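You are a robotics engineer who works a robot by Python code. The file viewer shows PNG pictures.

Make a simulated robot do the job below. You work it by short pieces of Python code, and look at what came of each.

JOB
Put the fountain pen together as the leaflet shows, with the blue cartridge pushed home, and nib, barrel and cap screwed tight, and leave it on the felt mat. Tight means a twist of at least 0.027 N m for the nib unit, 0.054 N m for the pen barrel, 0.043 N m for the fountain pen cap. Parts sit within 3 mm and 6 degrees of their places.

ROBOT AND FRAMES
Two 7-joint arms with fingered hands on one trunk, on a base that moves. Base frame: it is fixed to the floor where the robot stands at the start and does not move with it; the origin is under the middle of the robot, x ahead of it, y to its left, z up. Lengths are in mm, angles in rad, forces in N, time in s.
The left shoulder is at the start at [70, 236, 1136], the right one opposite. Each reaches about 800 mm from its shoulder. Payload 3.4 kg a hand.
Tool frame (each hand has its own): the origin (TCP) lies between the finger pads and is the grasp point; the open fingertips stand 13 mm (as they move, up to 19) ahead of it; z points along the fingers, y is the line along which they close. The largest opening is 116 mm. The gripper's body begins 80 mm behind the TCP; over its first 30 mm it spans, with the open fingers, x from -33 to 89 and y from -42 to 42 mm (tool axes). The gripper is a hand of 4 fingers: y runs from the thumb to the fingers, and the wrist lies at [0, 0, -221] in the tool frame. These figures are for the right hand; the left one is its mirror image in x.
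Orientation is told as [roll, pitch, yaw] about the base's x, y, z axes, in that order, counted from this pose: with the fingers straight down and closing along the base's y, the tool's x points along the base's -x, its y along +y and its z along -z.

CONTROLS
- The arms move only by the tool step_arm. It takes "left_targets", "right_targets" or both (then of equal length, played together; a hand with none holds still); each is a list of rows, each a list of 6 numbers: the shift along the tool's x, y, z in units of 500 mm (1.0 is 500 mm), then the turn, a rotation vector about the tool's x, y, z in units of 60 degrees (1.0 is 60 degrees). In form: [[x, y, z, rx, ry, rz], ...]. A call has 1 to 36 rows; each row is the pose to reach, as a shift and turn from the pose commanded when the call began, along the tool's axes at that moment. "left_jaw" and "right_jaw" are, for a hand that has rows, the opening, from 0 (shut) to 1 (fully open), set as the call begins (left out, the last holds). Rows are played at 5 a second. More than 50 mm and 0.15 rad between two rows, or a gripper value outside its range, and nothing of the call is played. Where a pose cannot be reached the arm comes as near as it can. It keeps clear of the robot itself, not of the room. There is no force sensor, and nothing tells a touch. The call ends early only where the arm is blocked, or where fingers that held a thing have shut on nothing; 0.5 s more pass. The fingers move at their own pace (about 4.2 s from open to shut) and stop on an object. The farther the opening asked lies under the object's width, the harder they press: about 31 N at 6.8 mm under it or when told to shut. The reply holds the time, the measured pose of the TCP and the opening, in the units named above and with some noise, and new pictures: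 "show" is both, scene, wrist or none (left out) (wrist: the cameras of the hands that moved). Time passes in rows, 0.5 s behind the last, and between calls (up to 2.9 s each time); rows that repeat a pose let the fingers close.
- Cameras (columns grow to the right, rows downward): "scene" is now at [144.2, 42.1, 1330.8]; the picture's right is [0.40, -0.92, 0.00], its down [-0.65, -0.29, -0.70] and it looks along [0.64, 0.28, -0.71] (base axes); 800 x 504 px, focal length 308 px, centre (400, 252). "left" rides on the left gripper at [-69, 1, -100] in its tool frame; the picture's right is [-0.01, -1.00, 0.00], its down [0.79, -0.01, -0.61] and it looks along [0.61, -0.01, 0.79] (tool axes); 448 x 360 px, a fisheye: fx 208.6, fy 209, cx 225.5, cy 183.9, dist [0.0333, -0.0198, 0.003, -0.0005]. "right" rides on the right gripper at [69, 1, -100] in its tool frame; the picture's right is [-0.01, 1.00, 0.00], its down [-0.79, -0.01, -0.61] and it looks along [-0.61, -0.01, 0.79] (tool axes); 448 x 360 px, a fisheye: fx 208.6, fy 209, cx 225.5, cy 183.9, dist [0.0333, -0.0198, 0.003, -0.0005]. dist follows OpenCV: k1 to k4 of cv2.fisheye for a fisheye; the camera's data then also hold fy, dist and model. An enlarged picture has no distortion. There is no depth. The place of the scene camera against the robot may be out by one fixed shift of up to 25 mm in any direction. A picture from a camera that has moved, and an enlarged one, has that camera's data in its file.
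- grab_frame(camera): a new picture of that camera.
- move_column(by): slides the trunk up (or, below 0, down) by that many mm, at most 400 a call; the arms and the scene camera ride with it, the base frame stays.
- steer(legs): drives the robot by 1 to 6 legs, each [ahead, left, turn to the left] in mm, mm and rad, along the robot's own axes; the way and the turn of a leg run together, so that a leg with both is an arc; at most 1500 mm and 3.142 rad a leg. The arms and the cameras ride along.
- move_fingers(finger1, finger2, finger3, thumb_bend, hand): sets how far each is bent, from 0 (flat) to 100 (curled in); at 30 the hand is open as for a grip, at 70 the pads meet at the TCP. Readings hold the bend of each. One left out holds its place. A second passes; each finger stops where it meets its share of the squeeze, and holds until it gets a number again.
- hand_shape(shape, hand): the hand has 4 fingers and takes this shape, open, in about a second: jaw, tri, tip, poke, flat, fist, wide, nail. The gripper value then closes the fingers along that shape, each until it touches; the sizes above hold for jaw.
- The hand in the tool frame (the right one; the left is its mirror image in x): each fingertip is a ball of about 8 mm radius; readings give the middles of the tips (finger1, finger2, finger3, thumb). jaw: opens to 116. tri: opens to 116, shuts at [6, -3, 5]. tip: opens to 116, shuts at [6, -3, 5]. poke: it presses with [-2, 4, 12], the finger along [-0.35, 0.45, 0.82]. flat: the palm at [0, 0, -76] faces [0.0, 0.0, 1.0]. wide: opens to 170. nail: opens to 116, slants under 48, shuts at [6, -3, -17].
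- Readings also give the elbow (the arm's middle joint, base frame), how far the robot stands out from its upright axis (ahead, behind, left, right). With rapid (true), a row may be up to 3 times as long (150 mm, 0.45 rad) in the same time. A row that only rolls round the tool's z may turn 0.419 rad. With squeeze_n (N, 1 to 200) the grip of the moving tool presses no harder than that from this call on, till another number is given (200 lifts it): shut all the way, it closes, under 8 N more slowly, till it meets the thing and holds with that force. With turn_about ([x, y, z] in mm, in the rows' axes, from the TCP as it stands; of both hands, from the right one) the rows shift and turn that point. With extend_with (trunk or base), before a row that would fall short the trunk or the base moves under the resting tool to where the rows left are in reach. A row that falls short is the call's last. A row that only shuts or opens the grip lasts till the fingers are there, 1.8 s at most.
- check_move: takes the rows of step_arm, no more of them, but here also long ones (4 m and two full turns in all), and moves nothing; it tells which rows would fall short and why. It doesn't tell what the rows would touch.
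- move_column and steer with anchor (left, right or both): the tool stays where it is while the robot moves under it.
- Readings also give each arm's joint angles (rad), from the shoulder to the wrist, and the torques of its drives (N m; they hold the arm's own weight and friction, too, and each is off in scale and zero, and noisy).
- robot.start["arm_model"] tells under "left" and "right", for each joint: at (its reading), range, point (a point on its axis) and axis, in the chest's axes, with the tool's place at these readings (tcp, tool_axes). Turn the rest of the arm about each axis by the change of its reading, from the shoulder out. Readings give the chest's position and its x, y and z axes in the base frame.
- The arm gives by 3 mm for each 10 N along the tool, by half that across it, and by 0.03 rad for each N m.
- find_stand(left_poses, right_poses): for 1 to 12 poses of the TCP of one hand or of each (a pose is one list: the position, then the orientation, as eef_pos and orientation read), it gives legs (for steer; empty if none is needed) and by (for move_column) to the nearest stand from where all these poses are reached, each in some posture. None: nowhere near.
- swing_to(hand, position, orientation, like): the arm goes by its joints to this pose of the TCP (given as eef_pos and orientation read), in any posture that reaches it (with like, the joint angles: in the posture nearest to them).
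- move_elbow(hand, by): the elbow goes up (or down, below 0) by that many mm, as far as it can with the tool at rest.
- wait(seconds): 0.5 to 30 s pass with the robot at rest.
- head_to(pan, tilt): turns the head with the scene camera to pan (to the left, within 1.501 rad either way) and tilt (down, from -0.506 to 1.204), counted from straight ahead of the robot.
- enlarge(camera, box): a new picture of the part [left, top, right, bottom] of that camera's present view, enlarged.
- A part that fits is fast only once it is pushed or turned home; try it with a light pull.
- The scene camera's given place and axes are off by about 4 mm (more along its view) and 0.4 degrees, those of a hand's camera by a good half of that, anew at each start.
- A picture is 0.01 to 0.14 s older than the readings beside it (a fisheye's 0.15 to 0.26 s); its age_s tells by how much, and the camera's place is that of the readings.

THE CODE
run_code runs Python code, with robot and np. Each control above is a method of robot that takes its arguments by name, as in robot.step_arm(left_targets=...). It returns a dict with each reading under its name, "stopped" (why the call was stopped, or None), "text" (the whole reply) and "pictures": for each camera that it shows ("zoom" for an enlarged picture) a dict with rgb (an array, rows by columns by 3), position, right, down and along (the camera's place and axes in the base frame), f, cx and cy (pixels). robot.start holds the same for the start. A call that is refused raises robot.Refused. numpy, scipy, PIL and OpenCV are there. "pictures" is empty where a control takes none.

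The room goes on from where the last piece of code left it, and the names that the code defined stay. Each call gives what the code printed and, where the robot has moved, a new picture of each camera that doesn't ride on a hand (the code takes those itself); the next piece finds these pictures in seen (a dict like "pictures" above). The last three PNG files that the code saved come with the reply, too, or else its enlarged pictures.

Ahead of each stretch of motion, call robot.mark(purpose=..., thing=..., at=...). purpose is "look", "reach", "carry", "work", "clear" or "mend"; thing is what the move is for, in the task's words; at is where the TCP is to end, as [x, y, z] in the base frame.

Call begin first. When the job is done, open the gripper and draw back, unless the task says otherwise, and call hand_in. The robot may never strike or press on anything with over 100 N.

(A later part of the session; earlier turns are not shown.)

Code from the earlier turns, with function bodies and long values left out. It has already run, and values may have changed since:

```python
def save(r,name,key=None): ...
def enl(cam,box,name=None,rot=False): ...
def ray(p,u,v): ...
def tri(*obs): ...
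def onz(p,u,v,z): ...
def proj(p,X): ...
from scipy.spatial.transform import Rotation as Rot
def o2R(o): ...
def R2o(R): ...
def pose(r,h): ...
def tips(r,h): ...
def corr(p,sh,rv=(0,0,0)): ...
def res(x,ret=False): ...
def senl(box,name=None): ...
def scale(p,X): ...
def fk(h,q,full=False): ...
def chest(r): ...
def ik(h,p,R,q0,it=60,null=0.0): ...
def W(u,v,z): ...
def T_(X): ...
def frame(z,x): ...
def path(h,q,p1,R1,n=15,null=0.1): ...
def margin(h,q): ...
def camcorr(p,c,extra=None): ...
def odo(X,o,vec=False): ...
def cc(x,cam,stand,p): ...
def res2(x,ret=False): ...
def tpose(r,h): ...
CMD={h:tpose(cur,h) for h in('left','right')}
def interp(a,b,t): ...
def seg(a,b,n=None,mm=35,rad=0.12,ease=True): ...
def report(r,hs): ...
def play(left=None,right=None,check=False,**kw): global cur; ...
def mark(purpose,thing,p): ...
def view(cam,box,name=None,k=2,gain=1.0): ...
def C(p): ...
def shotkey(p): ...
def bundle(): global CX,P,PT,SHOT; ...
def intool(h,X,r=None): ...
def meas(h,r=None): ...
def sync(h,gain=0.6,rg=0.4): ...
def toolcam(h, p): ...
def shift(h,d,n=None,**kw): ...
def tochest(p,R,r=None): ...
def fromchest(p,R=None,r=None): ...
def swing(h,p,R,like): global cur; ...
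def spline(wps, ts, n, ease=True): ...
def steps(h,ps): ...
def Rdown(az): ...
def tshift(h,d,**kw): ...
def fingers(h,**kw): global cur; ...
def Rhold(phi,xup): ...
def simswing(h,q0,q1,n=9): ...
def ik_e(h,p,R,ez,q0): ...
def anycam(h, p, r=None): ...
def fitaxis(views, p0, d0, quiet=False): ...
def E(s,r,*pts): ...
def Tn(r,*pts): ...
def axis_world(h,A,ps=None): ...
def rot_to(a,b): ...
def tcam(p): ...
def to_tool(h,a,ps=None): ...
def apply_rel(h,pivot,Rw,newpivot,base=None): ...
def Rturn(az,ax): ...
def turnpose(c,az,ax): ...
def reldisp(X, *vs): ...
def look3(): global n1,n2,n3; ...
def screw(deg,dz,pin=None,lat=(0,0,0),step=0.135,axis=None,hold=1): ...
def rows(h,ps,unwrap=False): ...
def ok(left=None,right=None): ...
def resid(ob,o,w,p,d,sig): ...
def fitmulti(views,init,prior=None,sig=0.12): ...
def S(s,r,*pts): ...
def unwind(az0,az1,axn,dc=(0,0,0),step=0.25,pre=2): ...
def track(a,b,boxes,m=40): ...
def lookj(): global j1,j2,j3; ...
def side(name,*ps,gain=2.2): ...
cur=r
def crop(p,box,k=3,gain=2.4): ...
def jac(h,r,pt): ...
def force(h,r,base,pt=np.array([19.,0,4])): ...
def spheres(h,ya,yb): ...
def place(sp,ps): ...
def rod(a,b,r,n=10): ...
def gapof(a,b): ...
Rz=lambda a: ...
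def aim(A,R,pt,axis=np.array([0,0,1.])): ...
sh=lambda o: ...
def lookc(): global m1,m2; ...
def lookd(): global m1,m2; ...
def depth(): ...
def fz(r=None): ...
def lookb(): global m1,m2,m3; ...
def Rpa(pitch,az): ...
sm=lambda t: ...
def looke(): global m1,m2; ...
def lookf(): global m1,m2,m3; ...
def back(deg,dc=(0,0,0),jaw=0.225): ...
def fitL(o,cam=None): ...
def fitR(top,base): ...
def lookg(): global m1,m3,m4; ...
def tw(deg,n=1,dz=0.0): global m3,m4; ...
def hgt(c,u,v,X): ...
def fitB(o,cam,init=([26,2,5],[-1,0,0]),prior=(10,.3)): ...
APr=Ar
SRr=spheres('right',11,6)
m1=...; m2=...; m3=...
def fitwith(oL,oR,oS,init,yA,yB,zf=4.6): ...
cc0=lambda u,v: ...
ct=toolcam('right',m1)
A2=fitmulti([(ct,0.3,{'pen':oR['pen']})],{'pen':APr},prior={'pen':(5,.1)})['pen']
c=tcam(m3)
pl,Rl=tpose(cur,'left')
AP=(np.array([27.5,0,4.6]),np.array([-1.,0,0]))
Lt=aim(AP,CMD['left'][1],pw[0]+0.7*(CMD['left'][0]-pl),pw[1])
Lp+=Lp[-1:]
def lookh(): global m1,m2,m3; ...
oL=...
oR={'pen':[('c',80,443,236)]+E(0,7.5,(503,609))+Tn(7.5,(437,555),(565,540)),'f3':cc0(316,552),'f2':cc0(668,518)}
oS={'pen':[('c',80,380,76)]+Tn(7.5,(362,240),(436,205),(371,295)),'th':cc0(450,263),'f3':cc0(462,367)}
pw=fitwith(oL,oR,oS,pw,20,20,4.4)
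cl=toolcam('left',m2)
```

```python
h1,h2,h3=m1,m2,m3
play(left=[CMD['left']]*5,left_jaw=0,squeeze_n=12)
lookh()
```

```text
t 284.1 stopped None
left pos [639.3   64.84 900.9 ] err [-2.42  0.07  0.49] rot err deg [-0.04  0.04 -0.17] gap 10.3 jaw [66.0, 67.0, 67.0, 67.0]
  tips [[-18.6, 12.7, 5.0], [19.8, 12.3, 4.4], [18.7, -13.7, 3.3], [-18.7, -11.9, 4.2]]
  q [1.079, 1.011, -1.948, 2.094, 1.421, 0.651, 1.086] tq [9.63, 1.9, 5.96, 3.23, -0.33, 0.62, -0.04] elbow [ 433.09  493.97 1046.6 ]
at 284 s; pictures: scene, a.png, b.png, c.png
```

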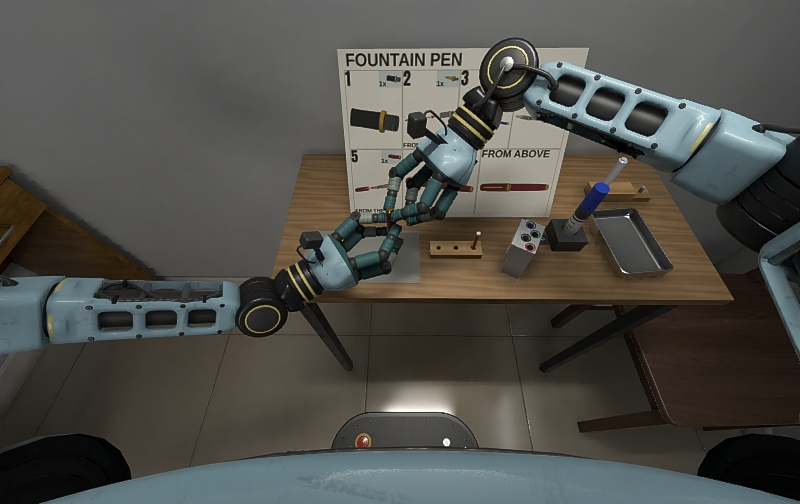

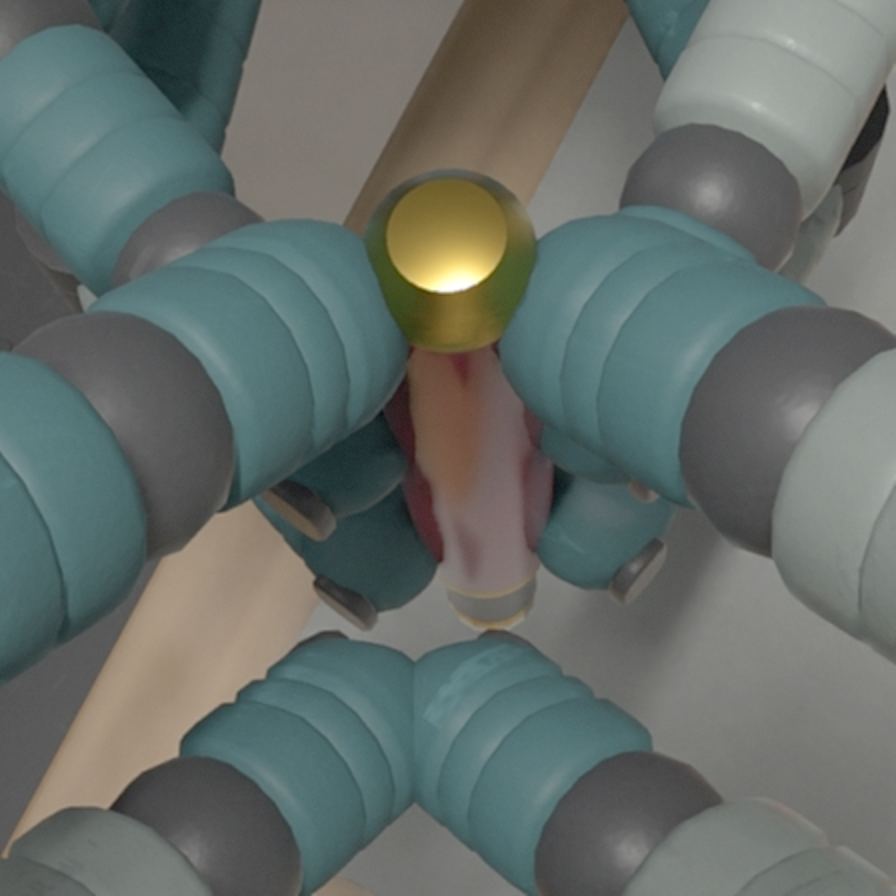

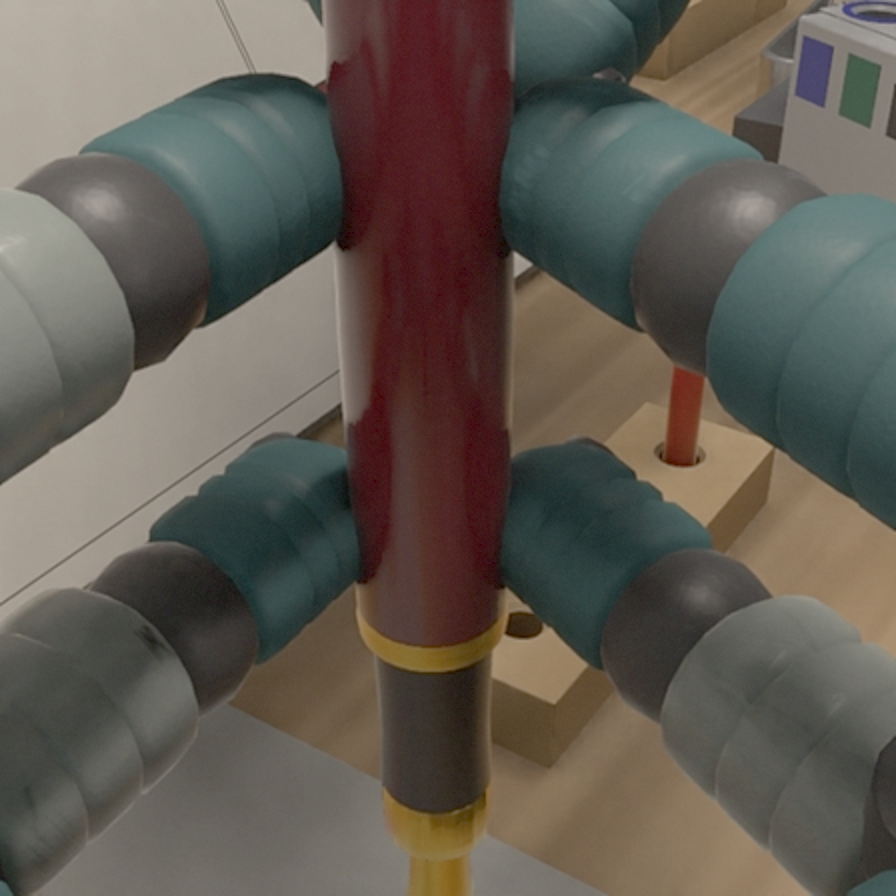

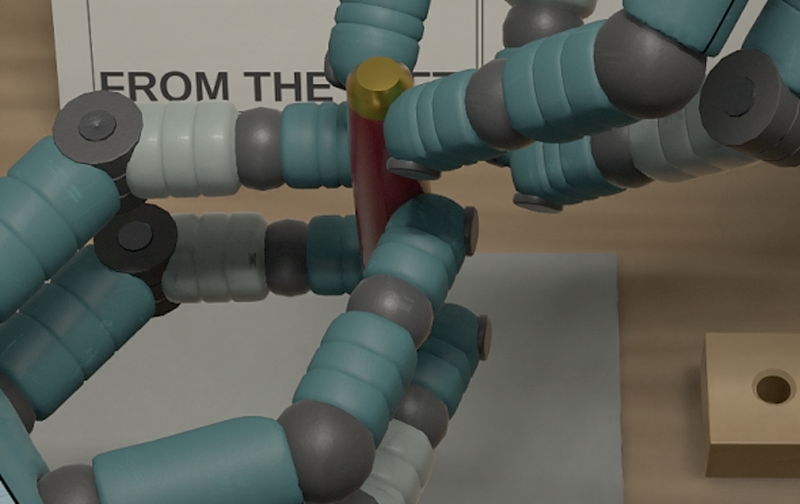

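```python
k1,k2=m1,m2
lookh();print(track(k1,m1,[(430,560,550,635)]),track(k2,m2,[(350,610,520,680),(380,780,495,865)]))
oL={'pen':E(0,7.5,(433,647),(383,634),(483,635))+E(-3,7.5,(433,672))+E(-25,6,(436,814))+E(-33,6,(437,859))+Tn(7.5,(337,300),(513,300),(342,400),(512,400),(356,605),(508,605))+Tn(5.9,(382,750),(490,750))}
oR={'pen':[('c',80,446,236)]+E(0,7.5,(490,595))+Tn(7.5,(553,480)),'f3':cc0(376,548),'f2':cc0(600,526)}
oS={'pen':[('c',80,380,76)]+Tn(7.5,(356,200),(363,262)),'th':cc0(425,236),'f3':cc0(441,341)}
pw=fitwith(oL,oR,oS,pw,12.3,13,4.2)
A_=fitB(oL['pen'],m2)
m4=view('right',[200,150,268,195],'a.png',gain=2.0)
```

```text
[(0, 0, 0.99)] [(0, 0, 0.95), (0, 0, 0.97)]
cost 13.8 n 70 shifts [-0.1  -0.17  0.1  -1.89 -0.16 -2.06 -7.92 -0.1  10.93] worst [44 56  5] [2.73 2.45 2.25]
 pair x 19 s 6.8 [19.   -0.57  2.42]
 pair x -19 s 44.8 [-19.     0.4    4.15]
cost 4.6 n 22 shifts [0. 0. 0.] worst [4 1 3] [2.33 1.74 0.93]
pen [25.38 -0.56  1.58] [-0.999, 0.027, 0.029] sd ang [0.14 0.48]
 pair x 19 s 6.4 [19.   -0.39  1.76]
 pair x -19 s 44.4 [-19.     0.64   2.85]
at 284 s; pictures: b.png, c.png, a.png
```

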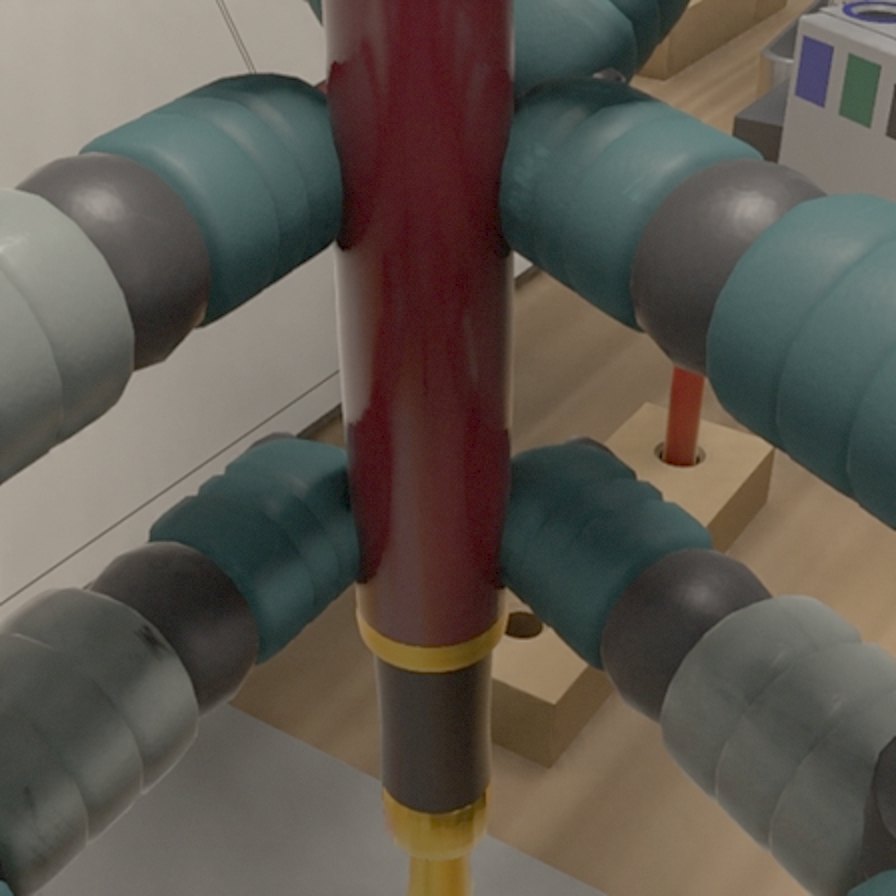

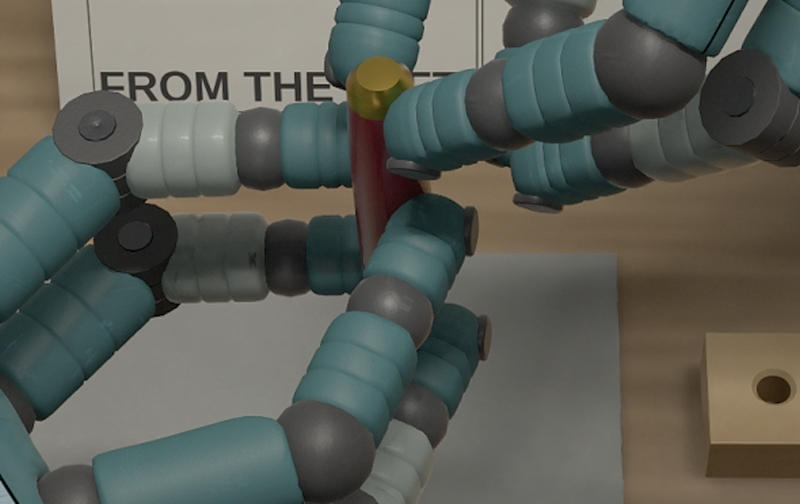

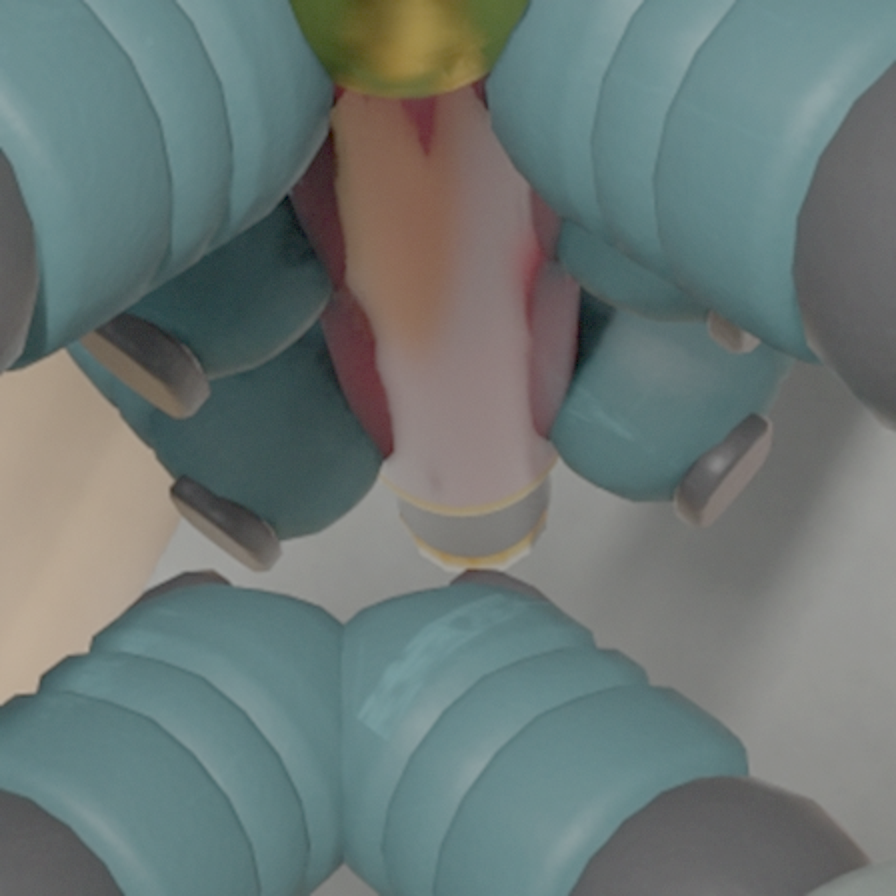

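```python
k1,k2,k4=m1,m2,m4
play(left=[CMD['left']]*3,left_jaw=0,squeeze_n=20)
m2=view('left',[165,120,290,245],'b.png',gain=1.8);m4=view('right',[200,150,268,195],'a.png',gain=2.0)
print(track(k4,m4,[(380,470,560,575)]),track(k2,m2,[(350,610,520,680),(380,780,495,865)]))
```

```text
t 286.1 stopped None
left pos [639.51  64.89 900.5 ] err [-2.2   0.12  0.09] rot err deg [-0.03  0.03  0.17] gap 10.6 jaw [67.0, 67.0, 68.0, 67.0]
  tips [[-18.8, 12.5, 3.5], [19.0, 12.1, 4.0], [18.0, -11.7, 4.3], [-18.7, -11.9, 4.2]]
  q [1.079, 1.009, -1.948, 2.093, 1.421, 0.651, 1.087] tq [9.09, 2.19, 5.62, 2.83, -0.21, 0.56, -0.02] elbow [ 433.09  493.97 1046.6 ]
[(11, -18, 0.64)] [(-6, 8, 0.9), (-8, 11, 0.95)]
at 286 s; pictures: scene, b.png, a.png
```

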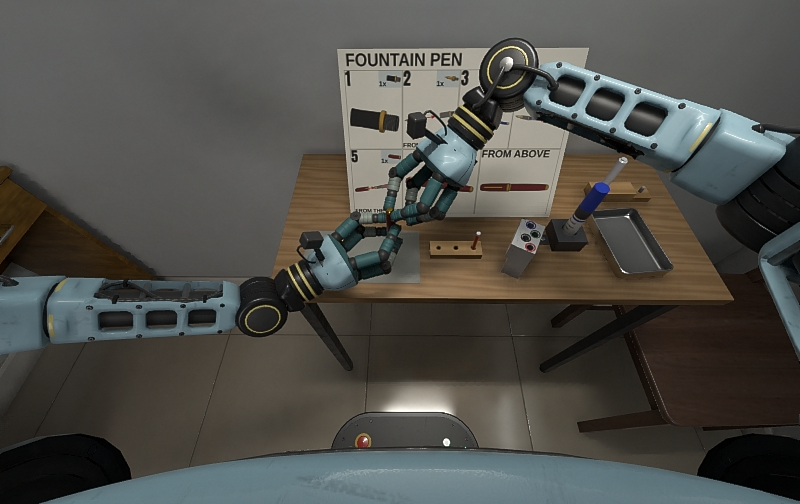

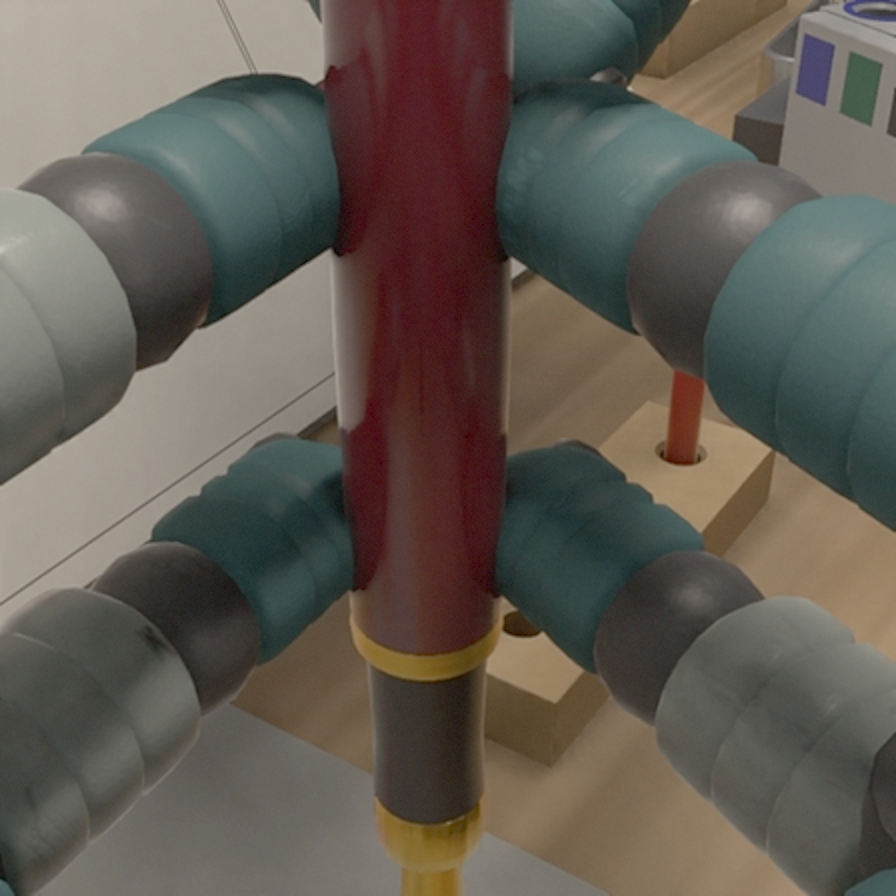

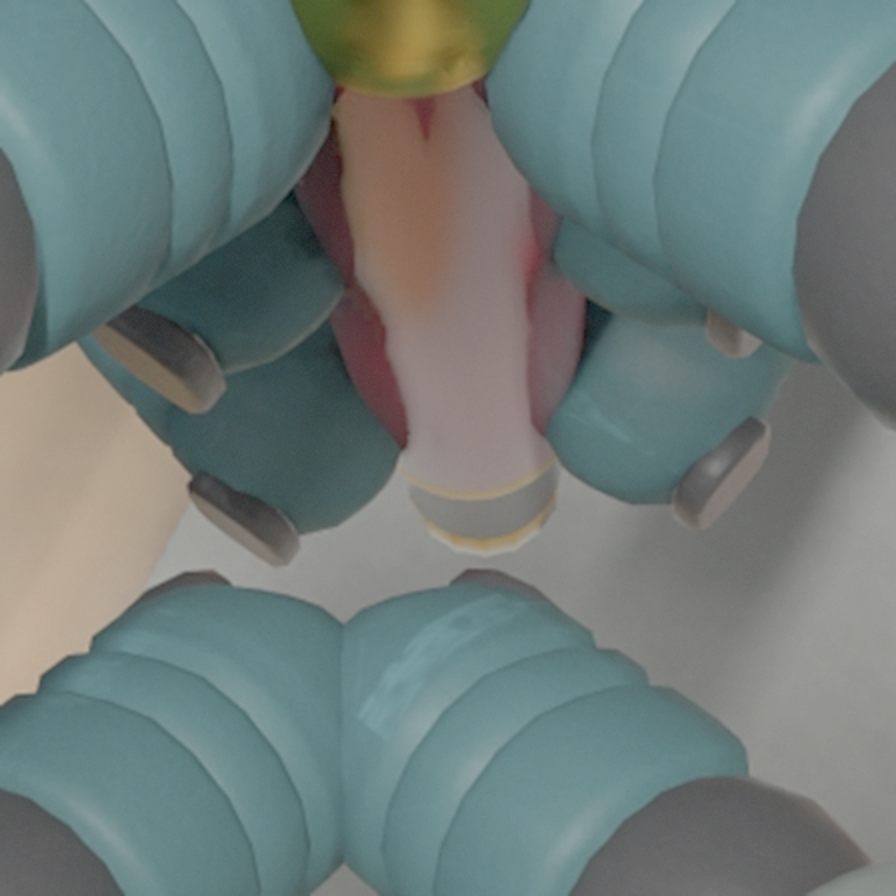

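```python
ps=[CMD['left']]*2+tshift('left',[0,0.4,-1.3],n=1)*2
play(left=ps,left_jaw=0.19,squeeze_n=12)
lookh();m4=view('right',[200,150,268,195],'c.png',gain=2.0)
print(track(h1,m1,[(440,560,570,625),(370,170,540,350)]),track(h2,m2,[(335,595,495,670),(355,765,475,850)]))
```

```text
t 288.1 stopped None
left pos [639.14  67.33 900.8 ] err [-2.2   1.26  0.48] rot err deg [-0.05  0.05 -0.06] gap 22.1 jaw [62.0, 63.0, 63.0, 62.0]
  tips [[-18.7, 19.3, 4.9], [18.8, 19.2, 5.0], [19.2, -19.1, 4.0], [-19.0, -19.2, 3.7]]
  q [1.079, 1.016, -1.951, 2.096, 1.414, 0.653, 1.091] tq [9.73, 1.99, 6.15, 3.17, -0.3, 0.67, -0.05] elbow [ 430.04  498.15 1046.9 ]
[(-7, -1, 0.96), (1, -1, 0.98)] [(7, -14, 0.94), (10, -13, 0.94)]
at 288 s; pictures: scene, a.png, b.png, c.png
```

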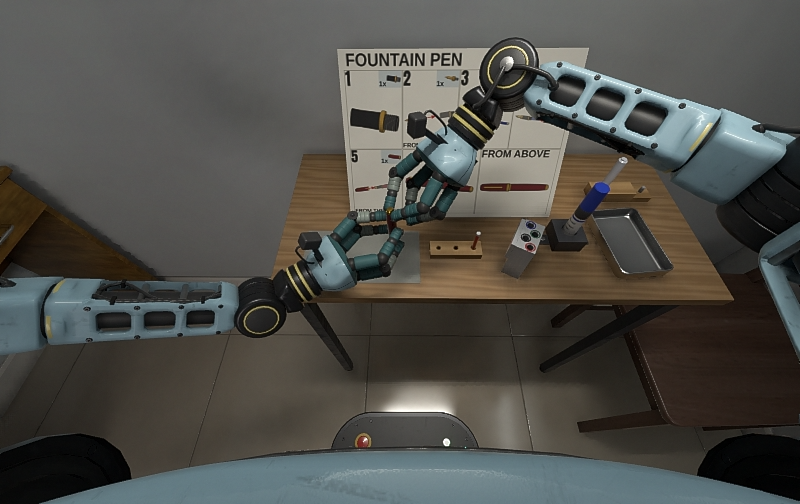

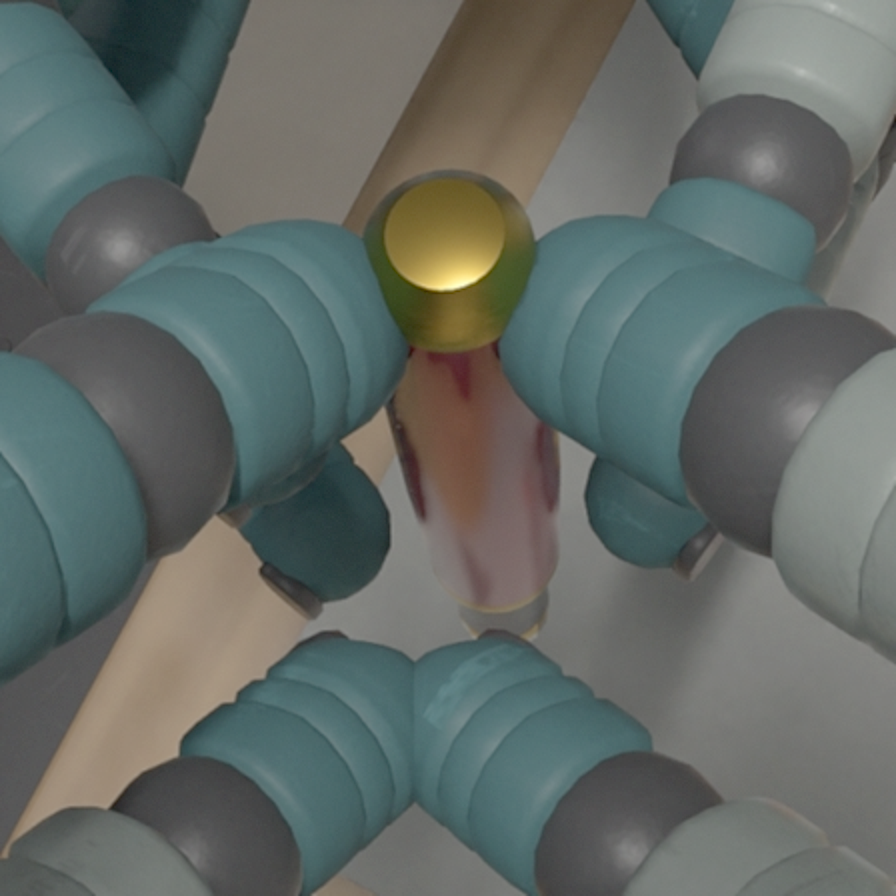

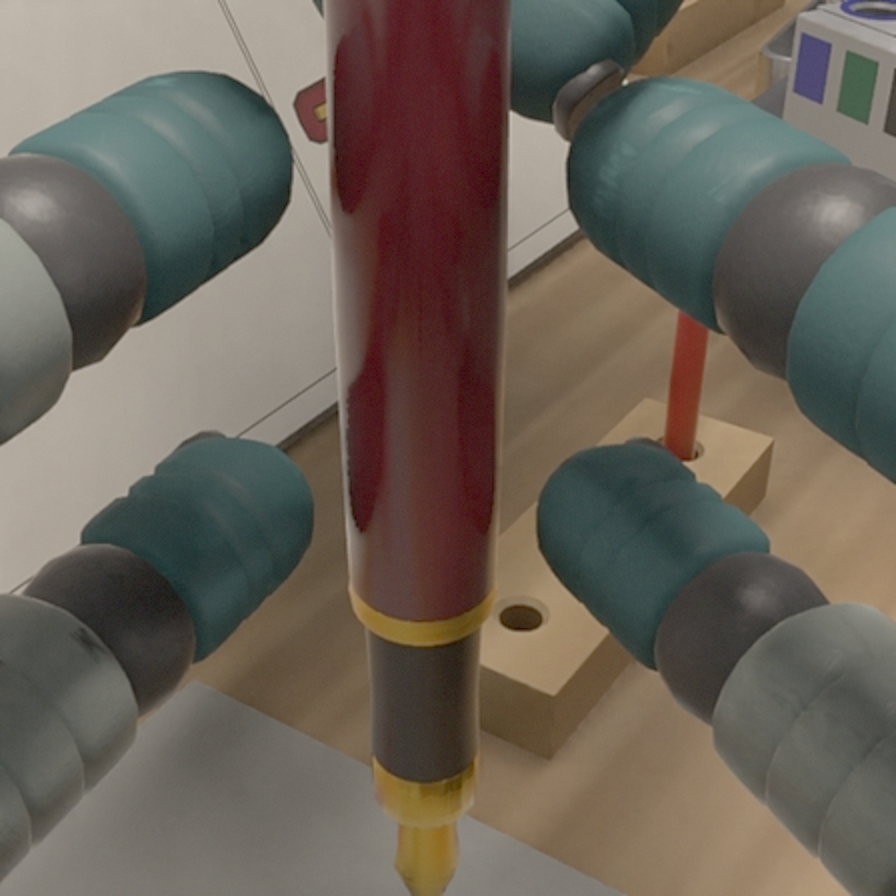

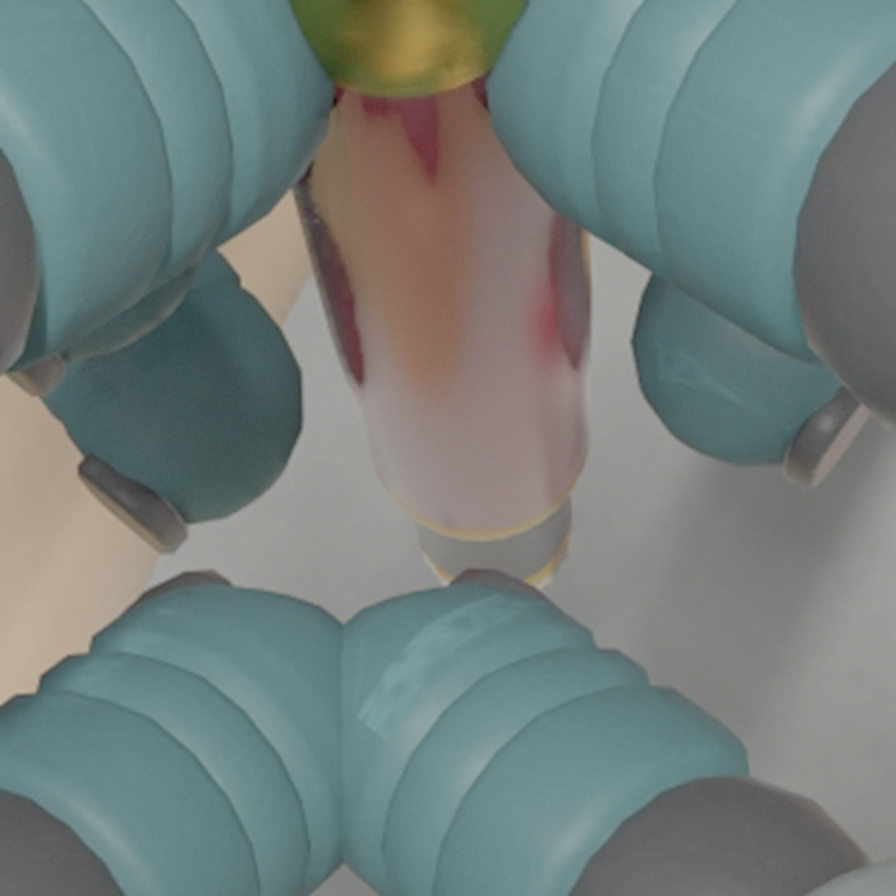

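```python
k1,k2,k4=m1,m2,m4
play(left=[CMD['left']]*5,left_jaw=0,squeeze_n=12)
lookh();m4=view('right',[200,150,268,195],'c.png',gain=2.0)
print(track(k4,m4,[(380,490,580,585)]),track(k2,m2,[(345,585,500,650),(365,755,485,835)]))
```

```text
t 290.5 stopped None
left pos [639.26  67.41 900.7 ] err [-2.08  1.33  0.38] rot err deg [ 0.02  0.16 -0.  ] gap 12.8 jaw [67.0, 68.0, 67.0, 66.0]
  tips [[-19.1, 11.7, 4.3], [19.3, 12.0, 4.1], [19.4, -12.6, 4.4], [-18.8, -12.2, 3.0]]
  q [1.079, 1.016, -1.951, 2.096, 1.412, 0.653, 1.093] tq [9.63, 1.68, 6.06, 3.47, -0.4, 0.6, -0.07] elbow [ 430.04  498.15 1046.9 ]
[(-4, 2, 0.61)] [(12, -6, 0.66), (15, -8, 0.89)]
at 291 s; pictures: scene, a.png, b.png, c.png
```

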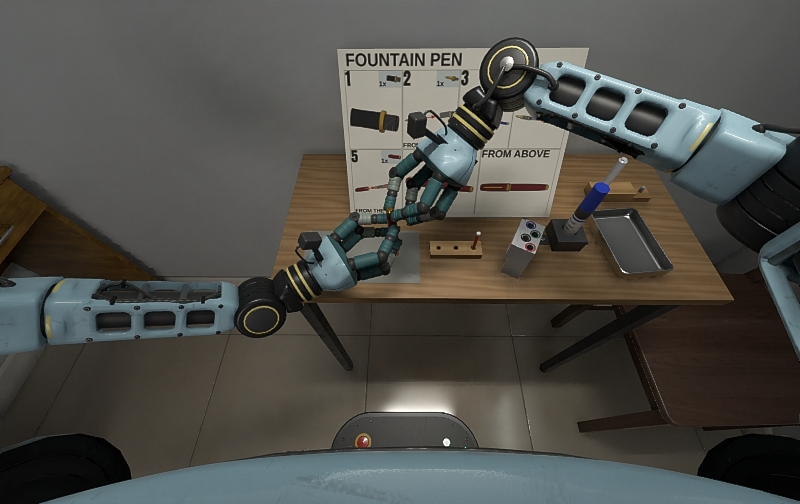

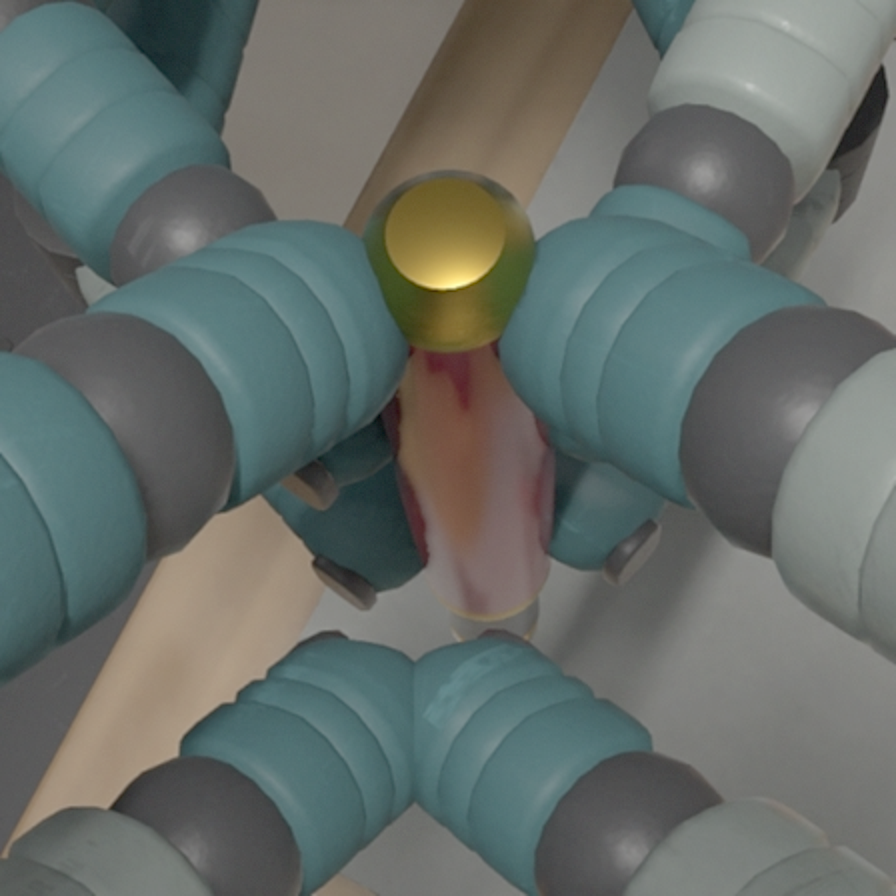

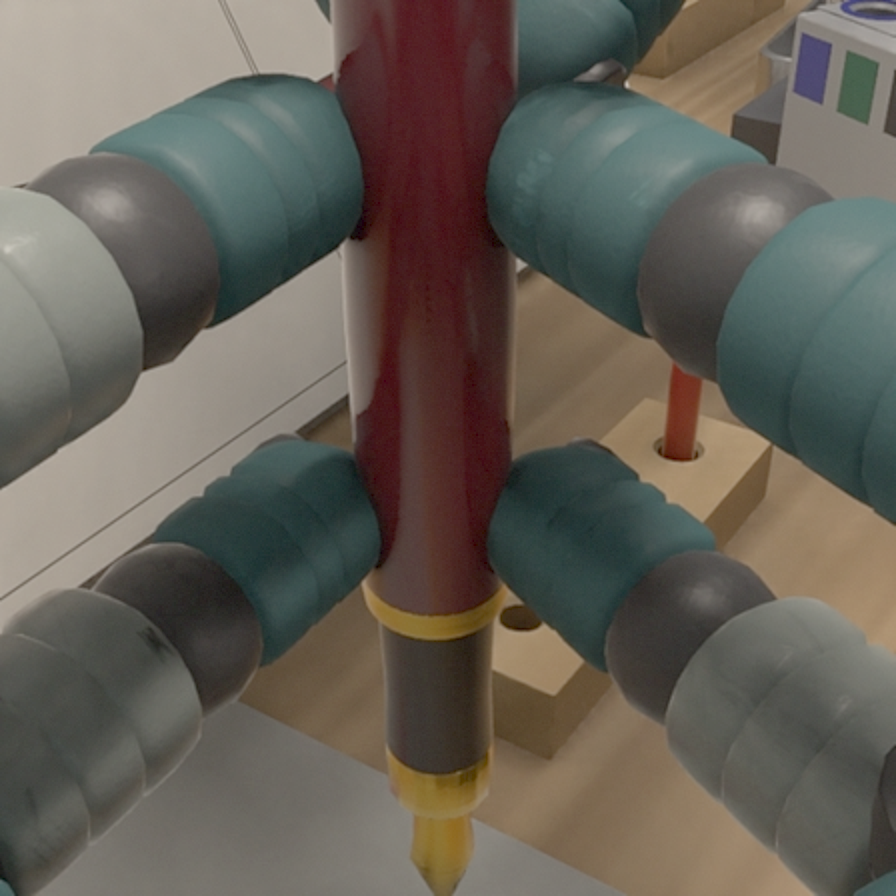

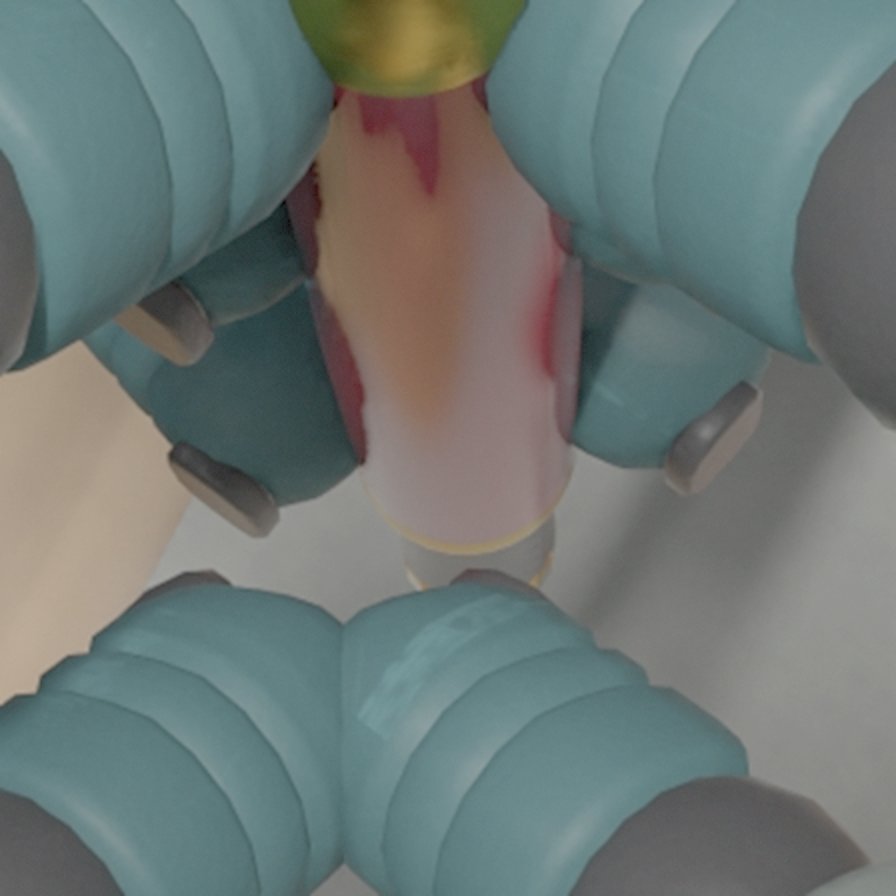

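```python
p,R=CMD['left'];Rn=R@Rot.from_rotvec([0,np.radians(1.3),0]).as_matrix()
pB=np.array([19.,0,4.4]);tg=(p+R@(pB+[0,0,0.7])-Rn@pB,Rn);print('pair A moves',R.T@(tg[0]+Rn@[-19,0,4.4]-p-R@[-19,0,4.4]))
play(left=[CMD['left']]*2+[tg]*2,left_jaw=0.19)
def lookk():
    global m2,m4
    m2=view('left',[165,120,290,245],'b.png',gain=1.8);m4=view('right',[200,150,268,195],'c.png',gain=2.0)
    a=track(k4,m4,[(380,490,580,560),(70,400,310,560),(625,380,850,495),(0,340,75,400)])
    b=track(k2,m2,[(345,585,500,650),(365,755,485,835)])
    print(a,b,'offset B est',1.25+(a[0][1]-(a[1][1]+a[2][1])/2)/14.3)
lookk()
```

```text
pair A moves [ 0.01 -0.    1.56]
t 292.5 stopped None
left pos [639.52  66.74 901.2 ] err [-2.43  1.6   0.7 ] rot err deg [ 0.05 -0.03 -0.12] gap 21.2 jaw [62.0, 63.0, 62.0, 62.0]
  tips [[-19.4, 18.9, 4.8], [19.4, 18.9, 5.5], [19.8, -18.9, 5.2], [-19.5, -19.5, 5.2]]
  q [1.086, 1.025, -1.944, 2.114, 1.443, 0.621, 1.068] tq [9.76, 1.91, 6.17, 3.16, -0.32, 0.66, -0.02] elbow [ 426.86  499.99 1050.1 ]
[(-2, 1, 0.97), (-3, 16, 0.91), (-1, 0, 0.97), (0, 2, 0.49)] [(2, 3, 0.93), (3, -2, 0.93)] offset B est 0.7604895104895105
at 293 s; pictures: scene, b.png, c.png
```

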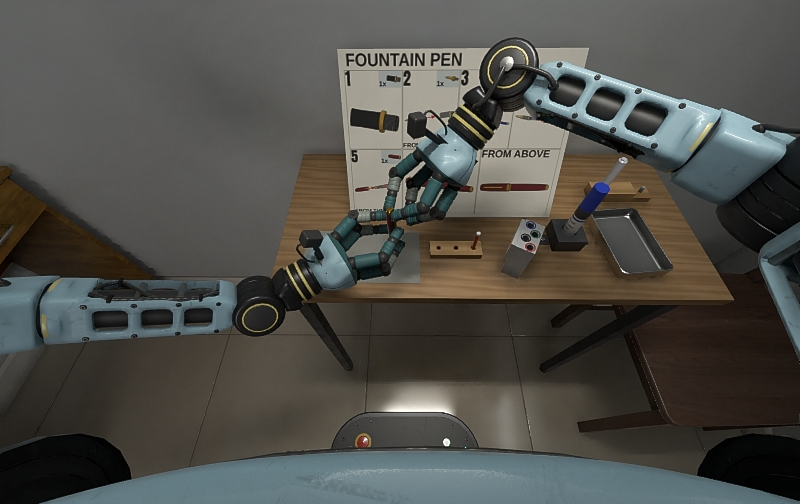

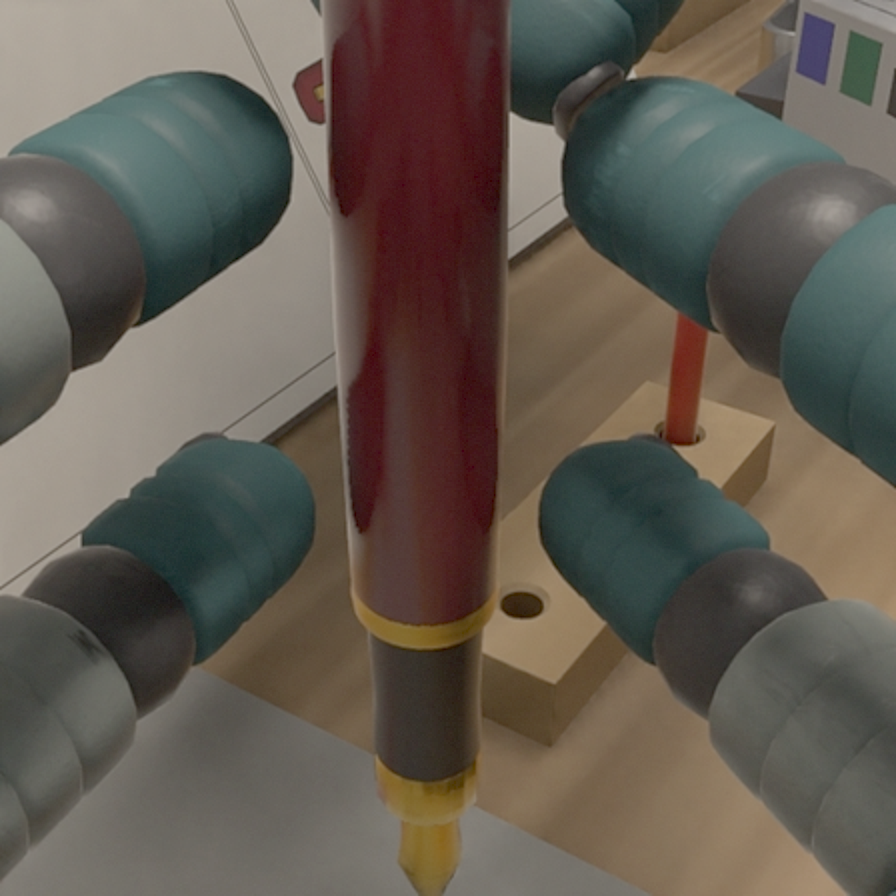

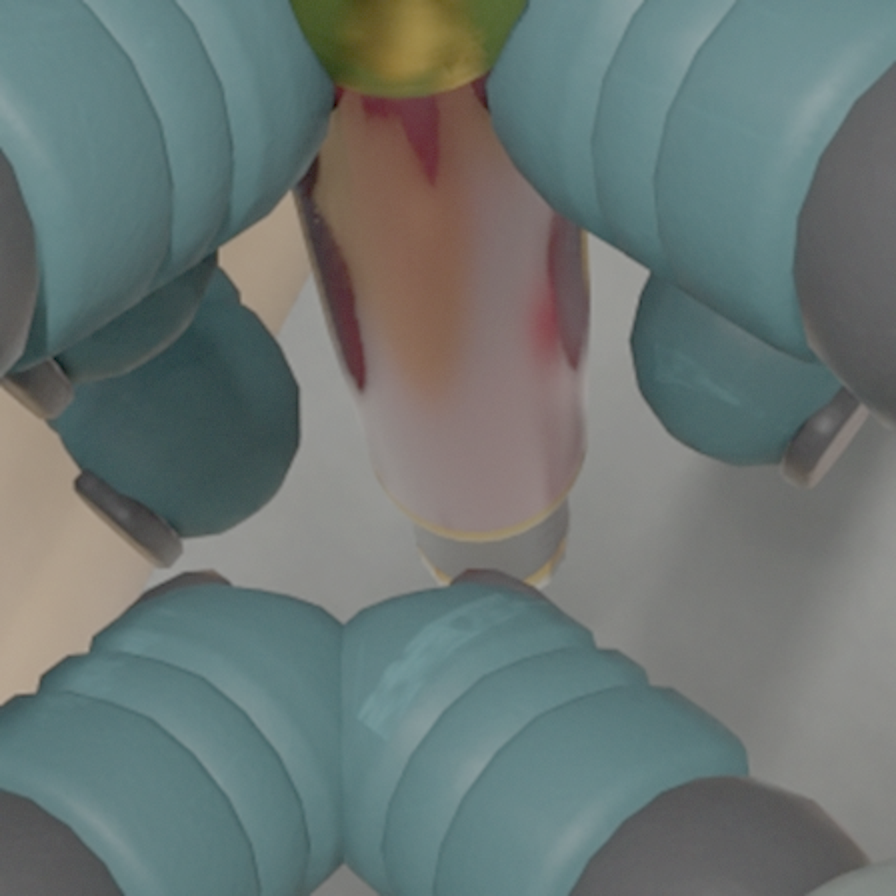

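```python
ps=tshift('left',[0,0,0.3],n=1)
play(left=ps*5,left_jaw=0,squeeze_n=12)
lookk()
```

```text
t 294.7 stopped None
left pos [639.92  65.32 900.8 ] err [-2.2   0.43  0.29] rot err deg [0.08 0.02 0.11] gap 12.2 jaw [66.0, 67.0, 67.0, 66.0]
  tips [[-18.8, 13.1, 4.0], [19.3, 13.4, 4.5], [18.1, -11.8, 4.7], [-19.1, -12.3, 4.0]]
  q [1.086, 1.023, -1.941, 2.112, 1.449, 0.618, 1.065] tq [9.79, 2.04, 6.16, 3.29, -0.34, 0.67, -0.06] elbow [ 430.65  499.96 1048.8 ]
[(15, 3, 0.93), (7, 34, 0.06), (-39, -24, 0.18), (0, -3, 0.74)] [(-4, 13, 0.88), (-6, 6, 0.9)] offset B est 1.1101398601398602
at 295 s; pictures: scene, b.png, c.png
```

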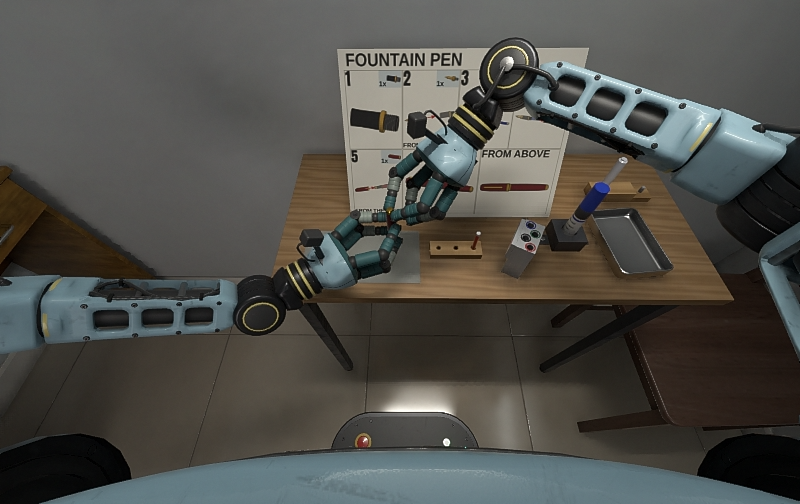

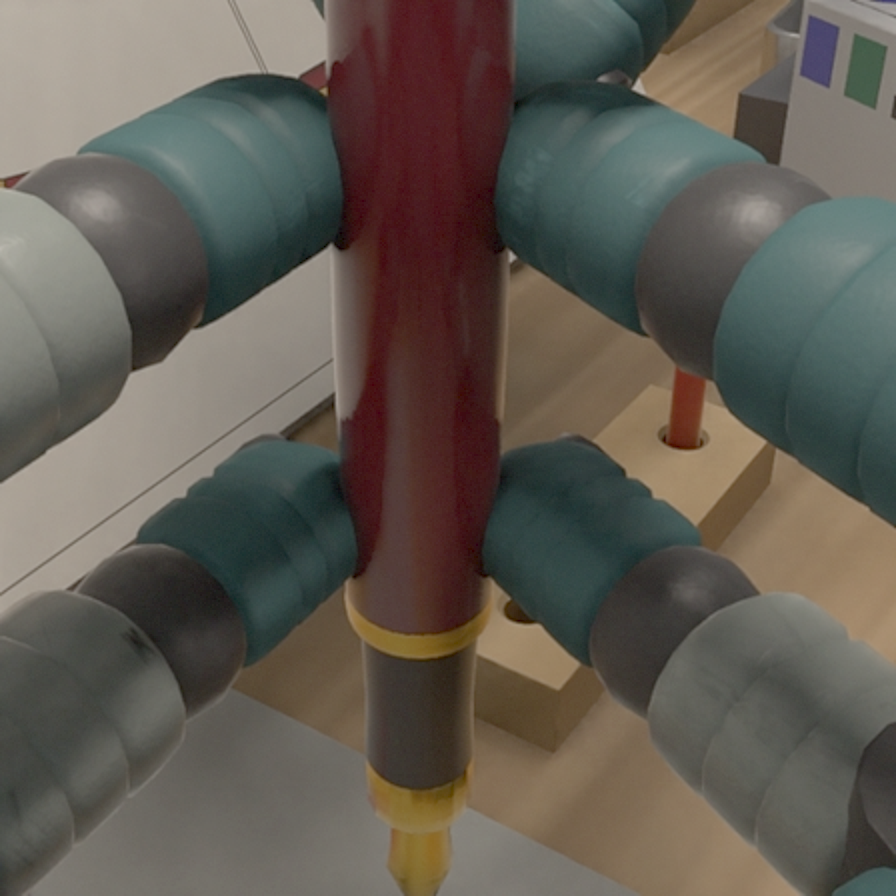

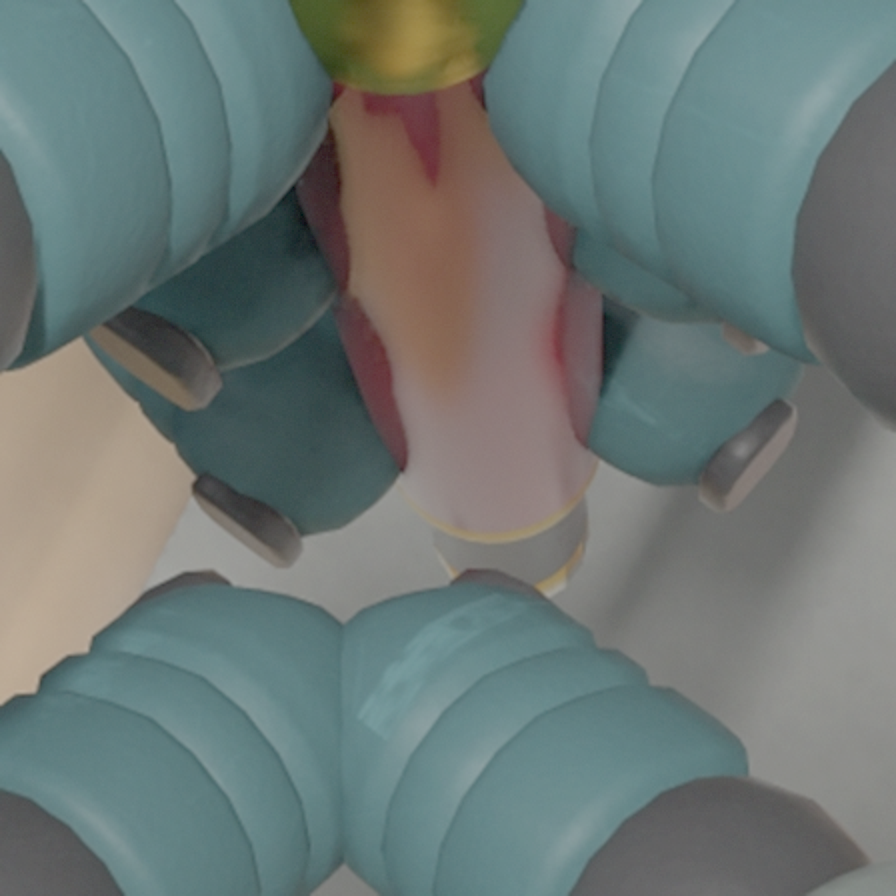

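```python
k2,k4=m2,m4
play(left=[CMD['left']]*2,left_jaw=0,squeeze_n=26)
m2=view('left',[165,120,290,245],'b.png',gain=1.8);m4=view('right',[200,150,268,195],'c.png',gain=2.0)
print(track(k4,m4,[(400,490,600,560)]),track(k2,m2,[(340,595,495,665),(360,760,480,840)]))
```

```text
t 295.7 stopped None
left pos [639.99  65.2  900.8 ] err [-2.12  0.31  0.29] rot err deg [-0.01 -0.05 -0.17] gap 12.3 jaw [67.0, 67.0, 68.0, 66.0]
  tips [[-18.8, 13.1, 4.0], [18.3, 12.1, 4.1], [19.1, -12.5, 3.9], [-19.0, -11.9, 2.4]]
  q [1.086, 1.023, -1.941, 2.112, 1.45, 0.618, 1.065] tq [9.68, 2.08, 6.2, 3.3, -0.37, 0.67, -0.07] elbow [ 430.65  499.96 1048.8 ]
[(-2, -4, 0.95)] [(2, 4, 0.91), (2, 4, 0.97)]
at 296 s; pictures: scene, b.png, c.png
```

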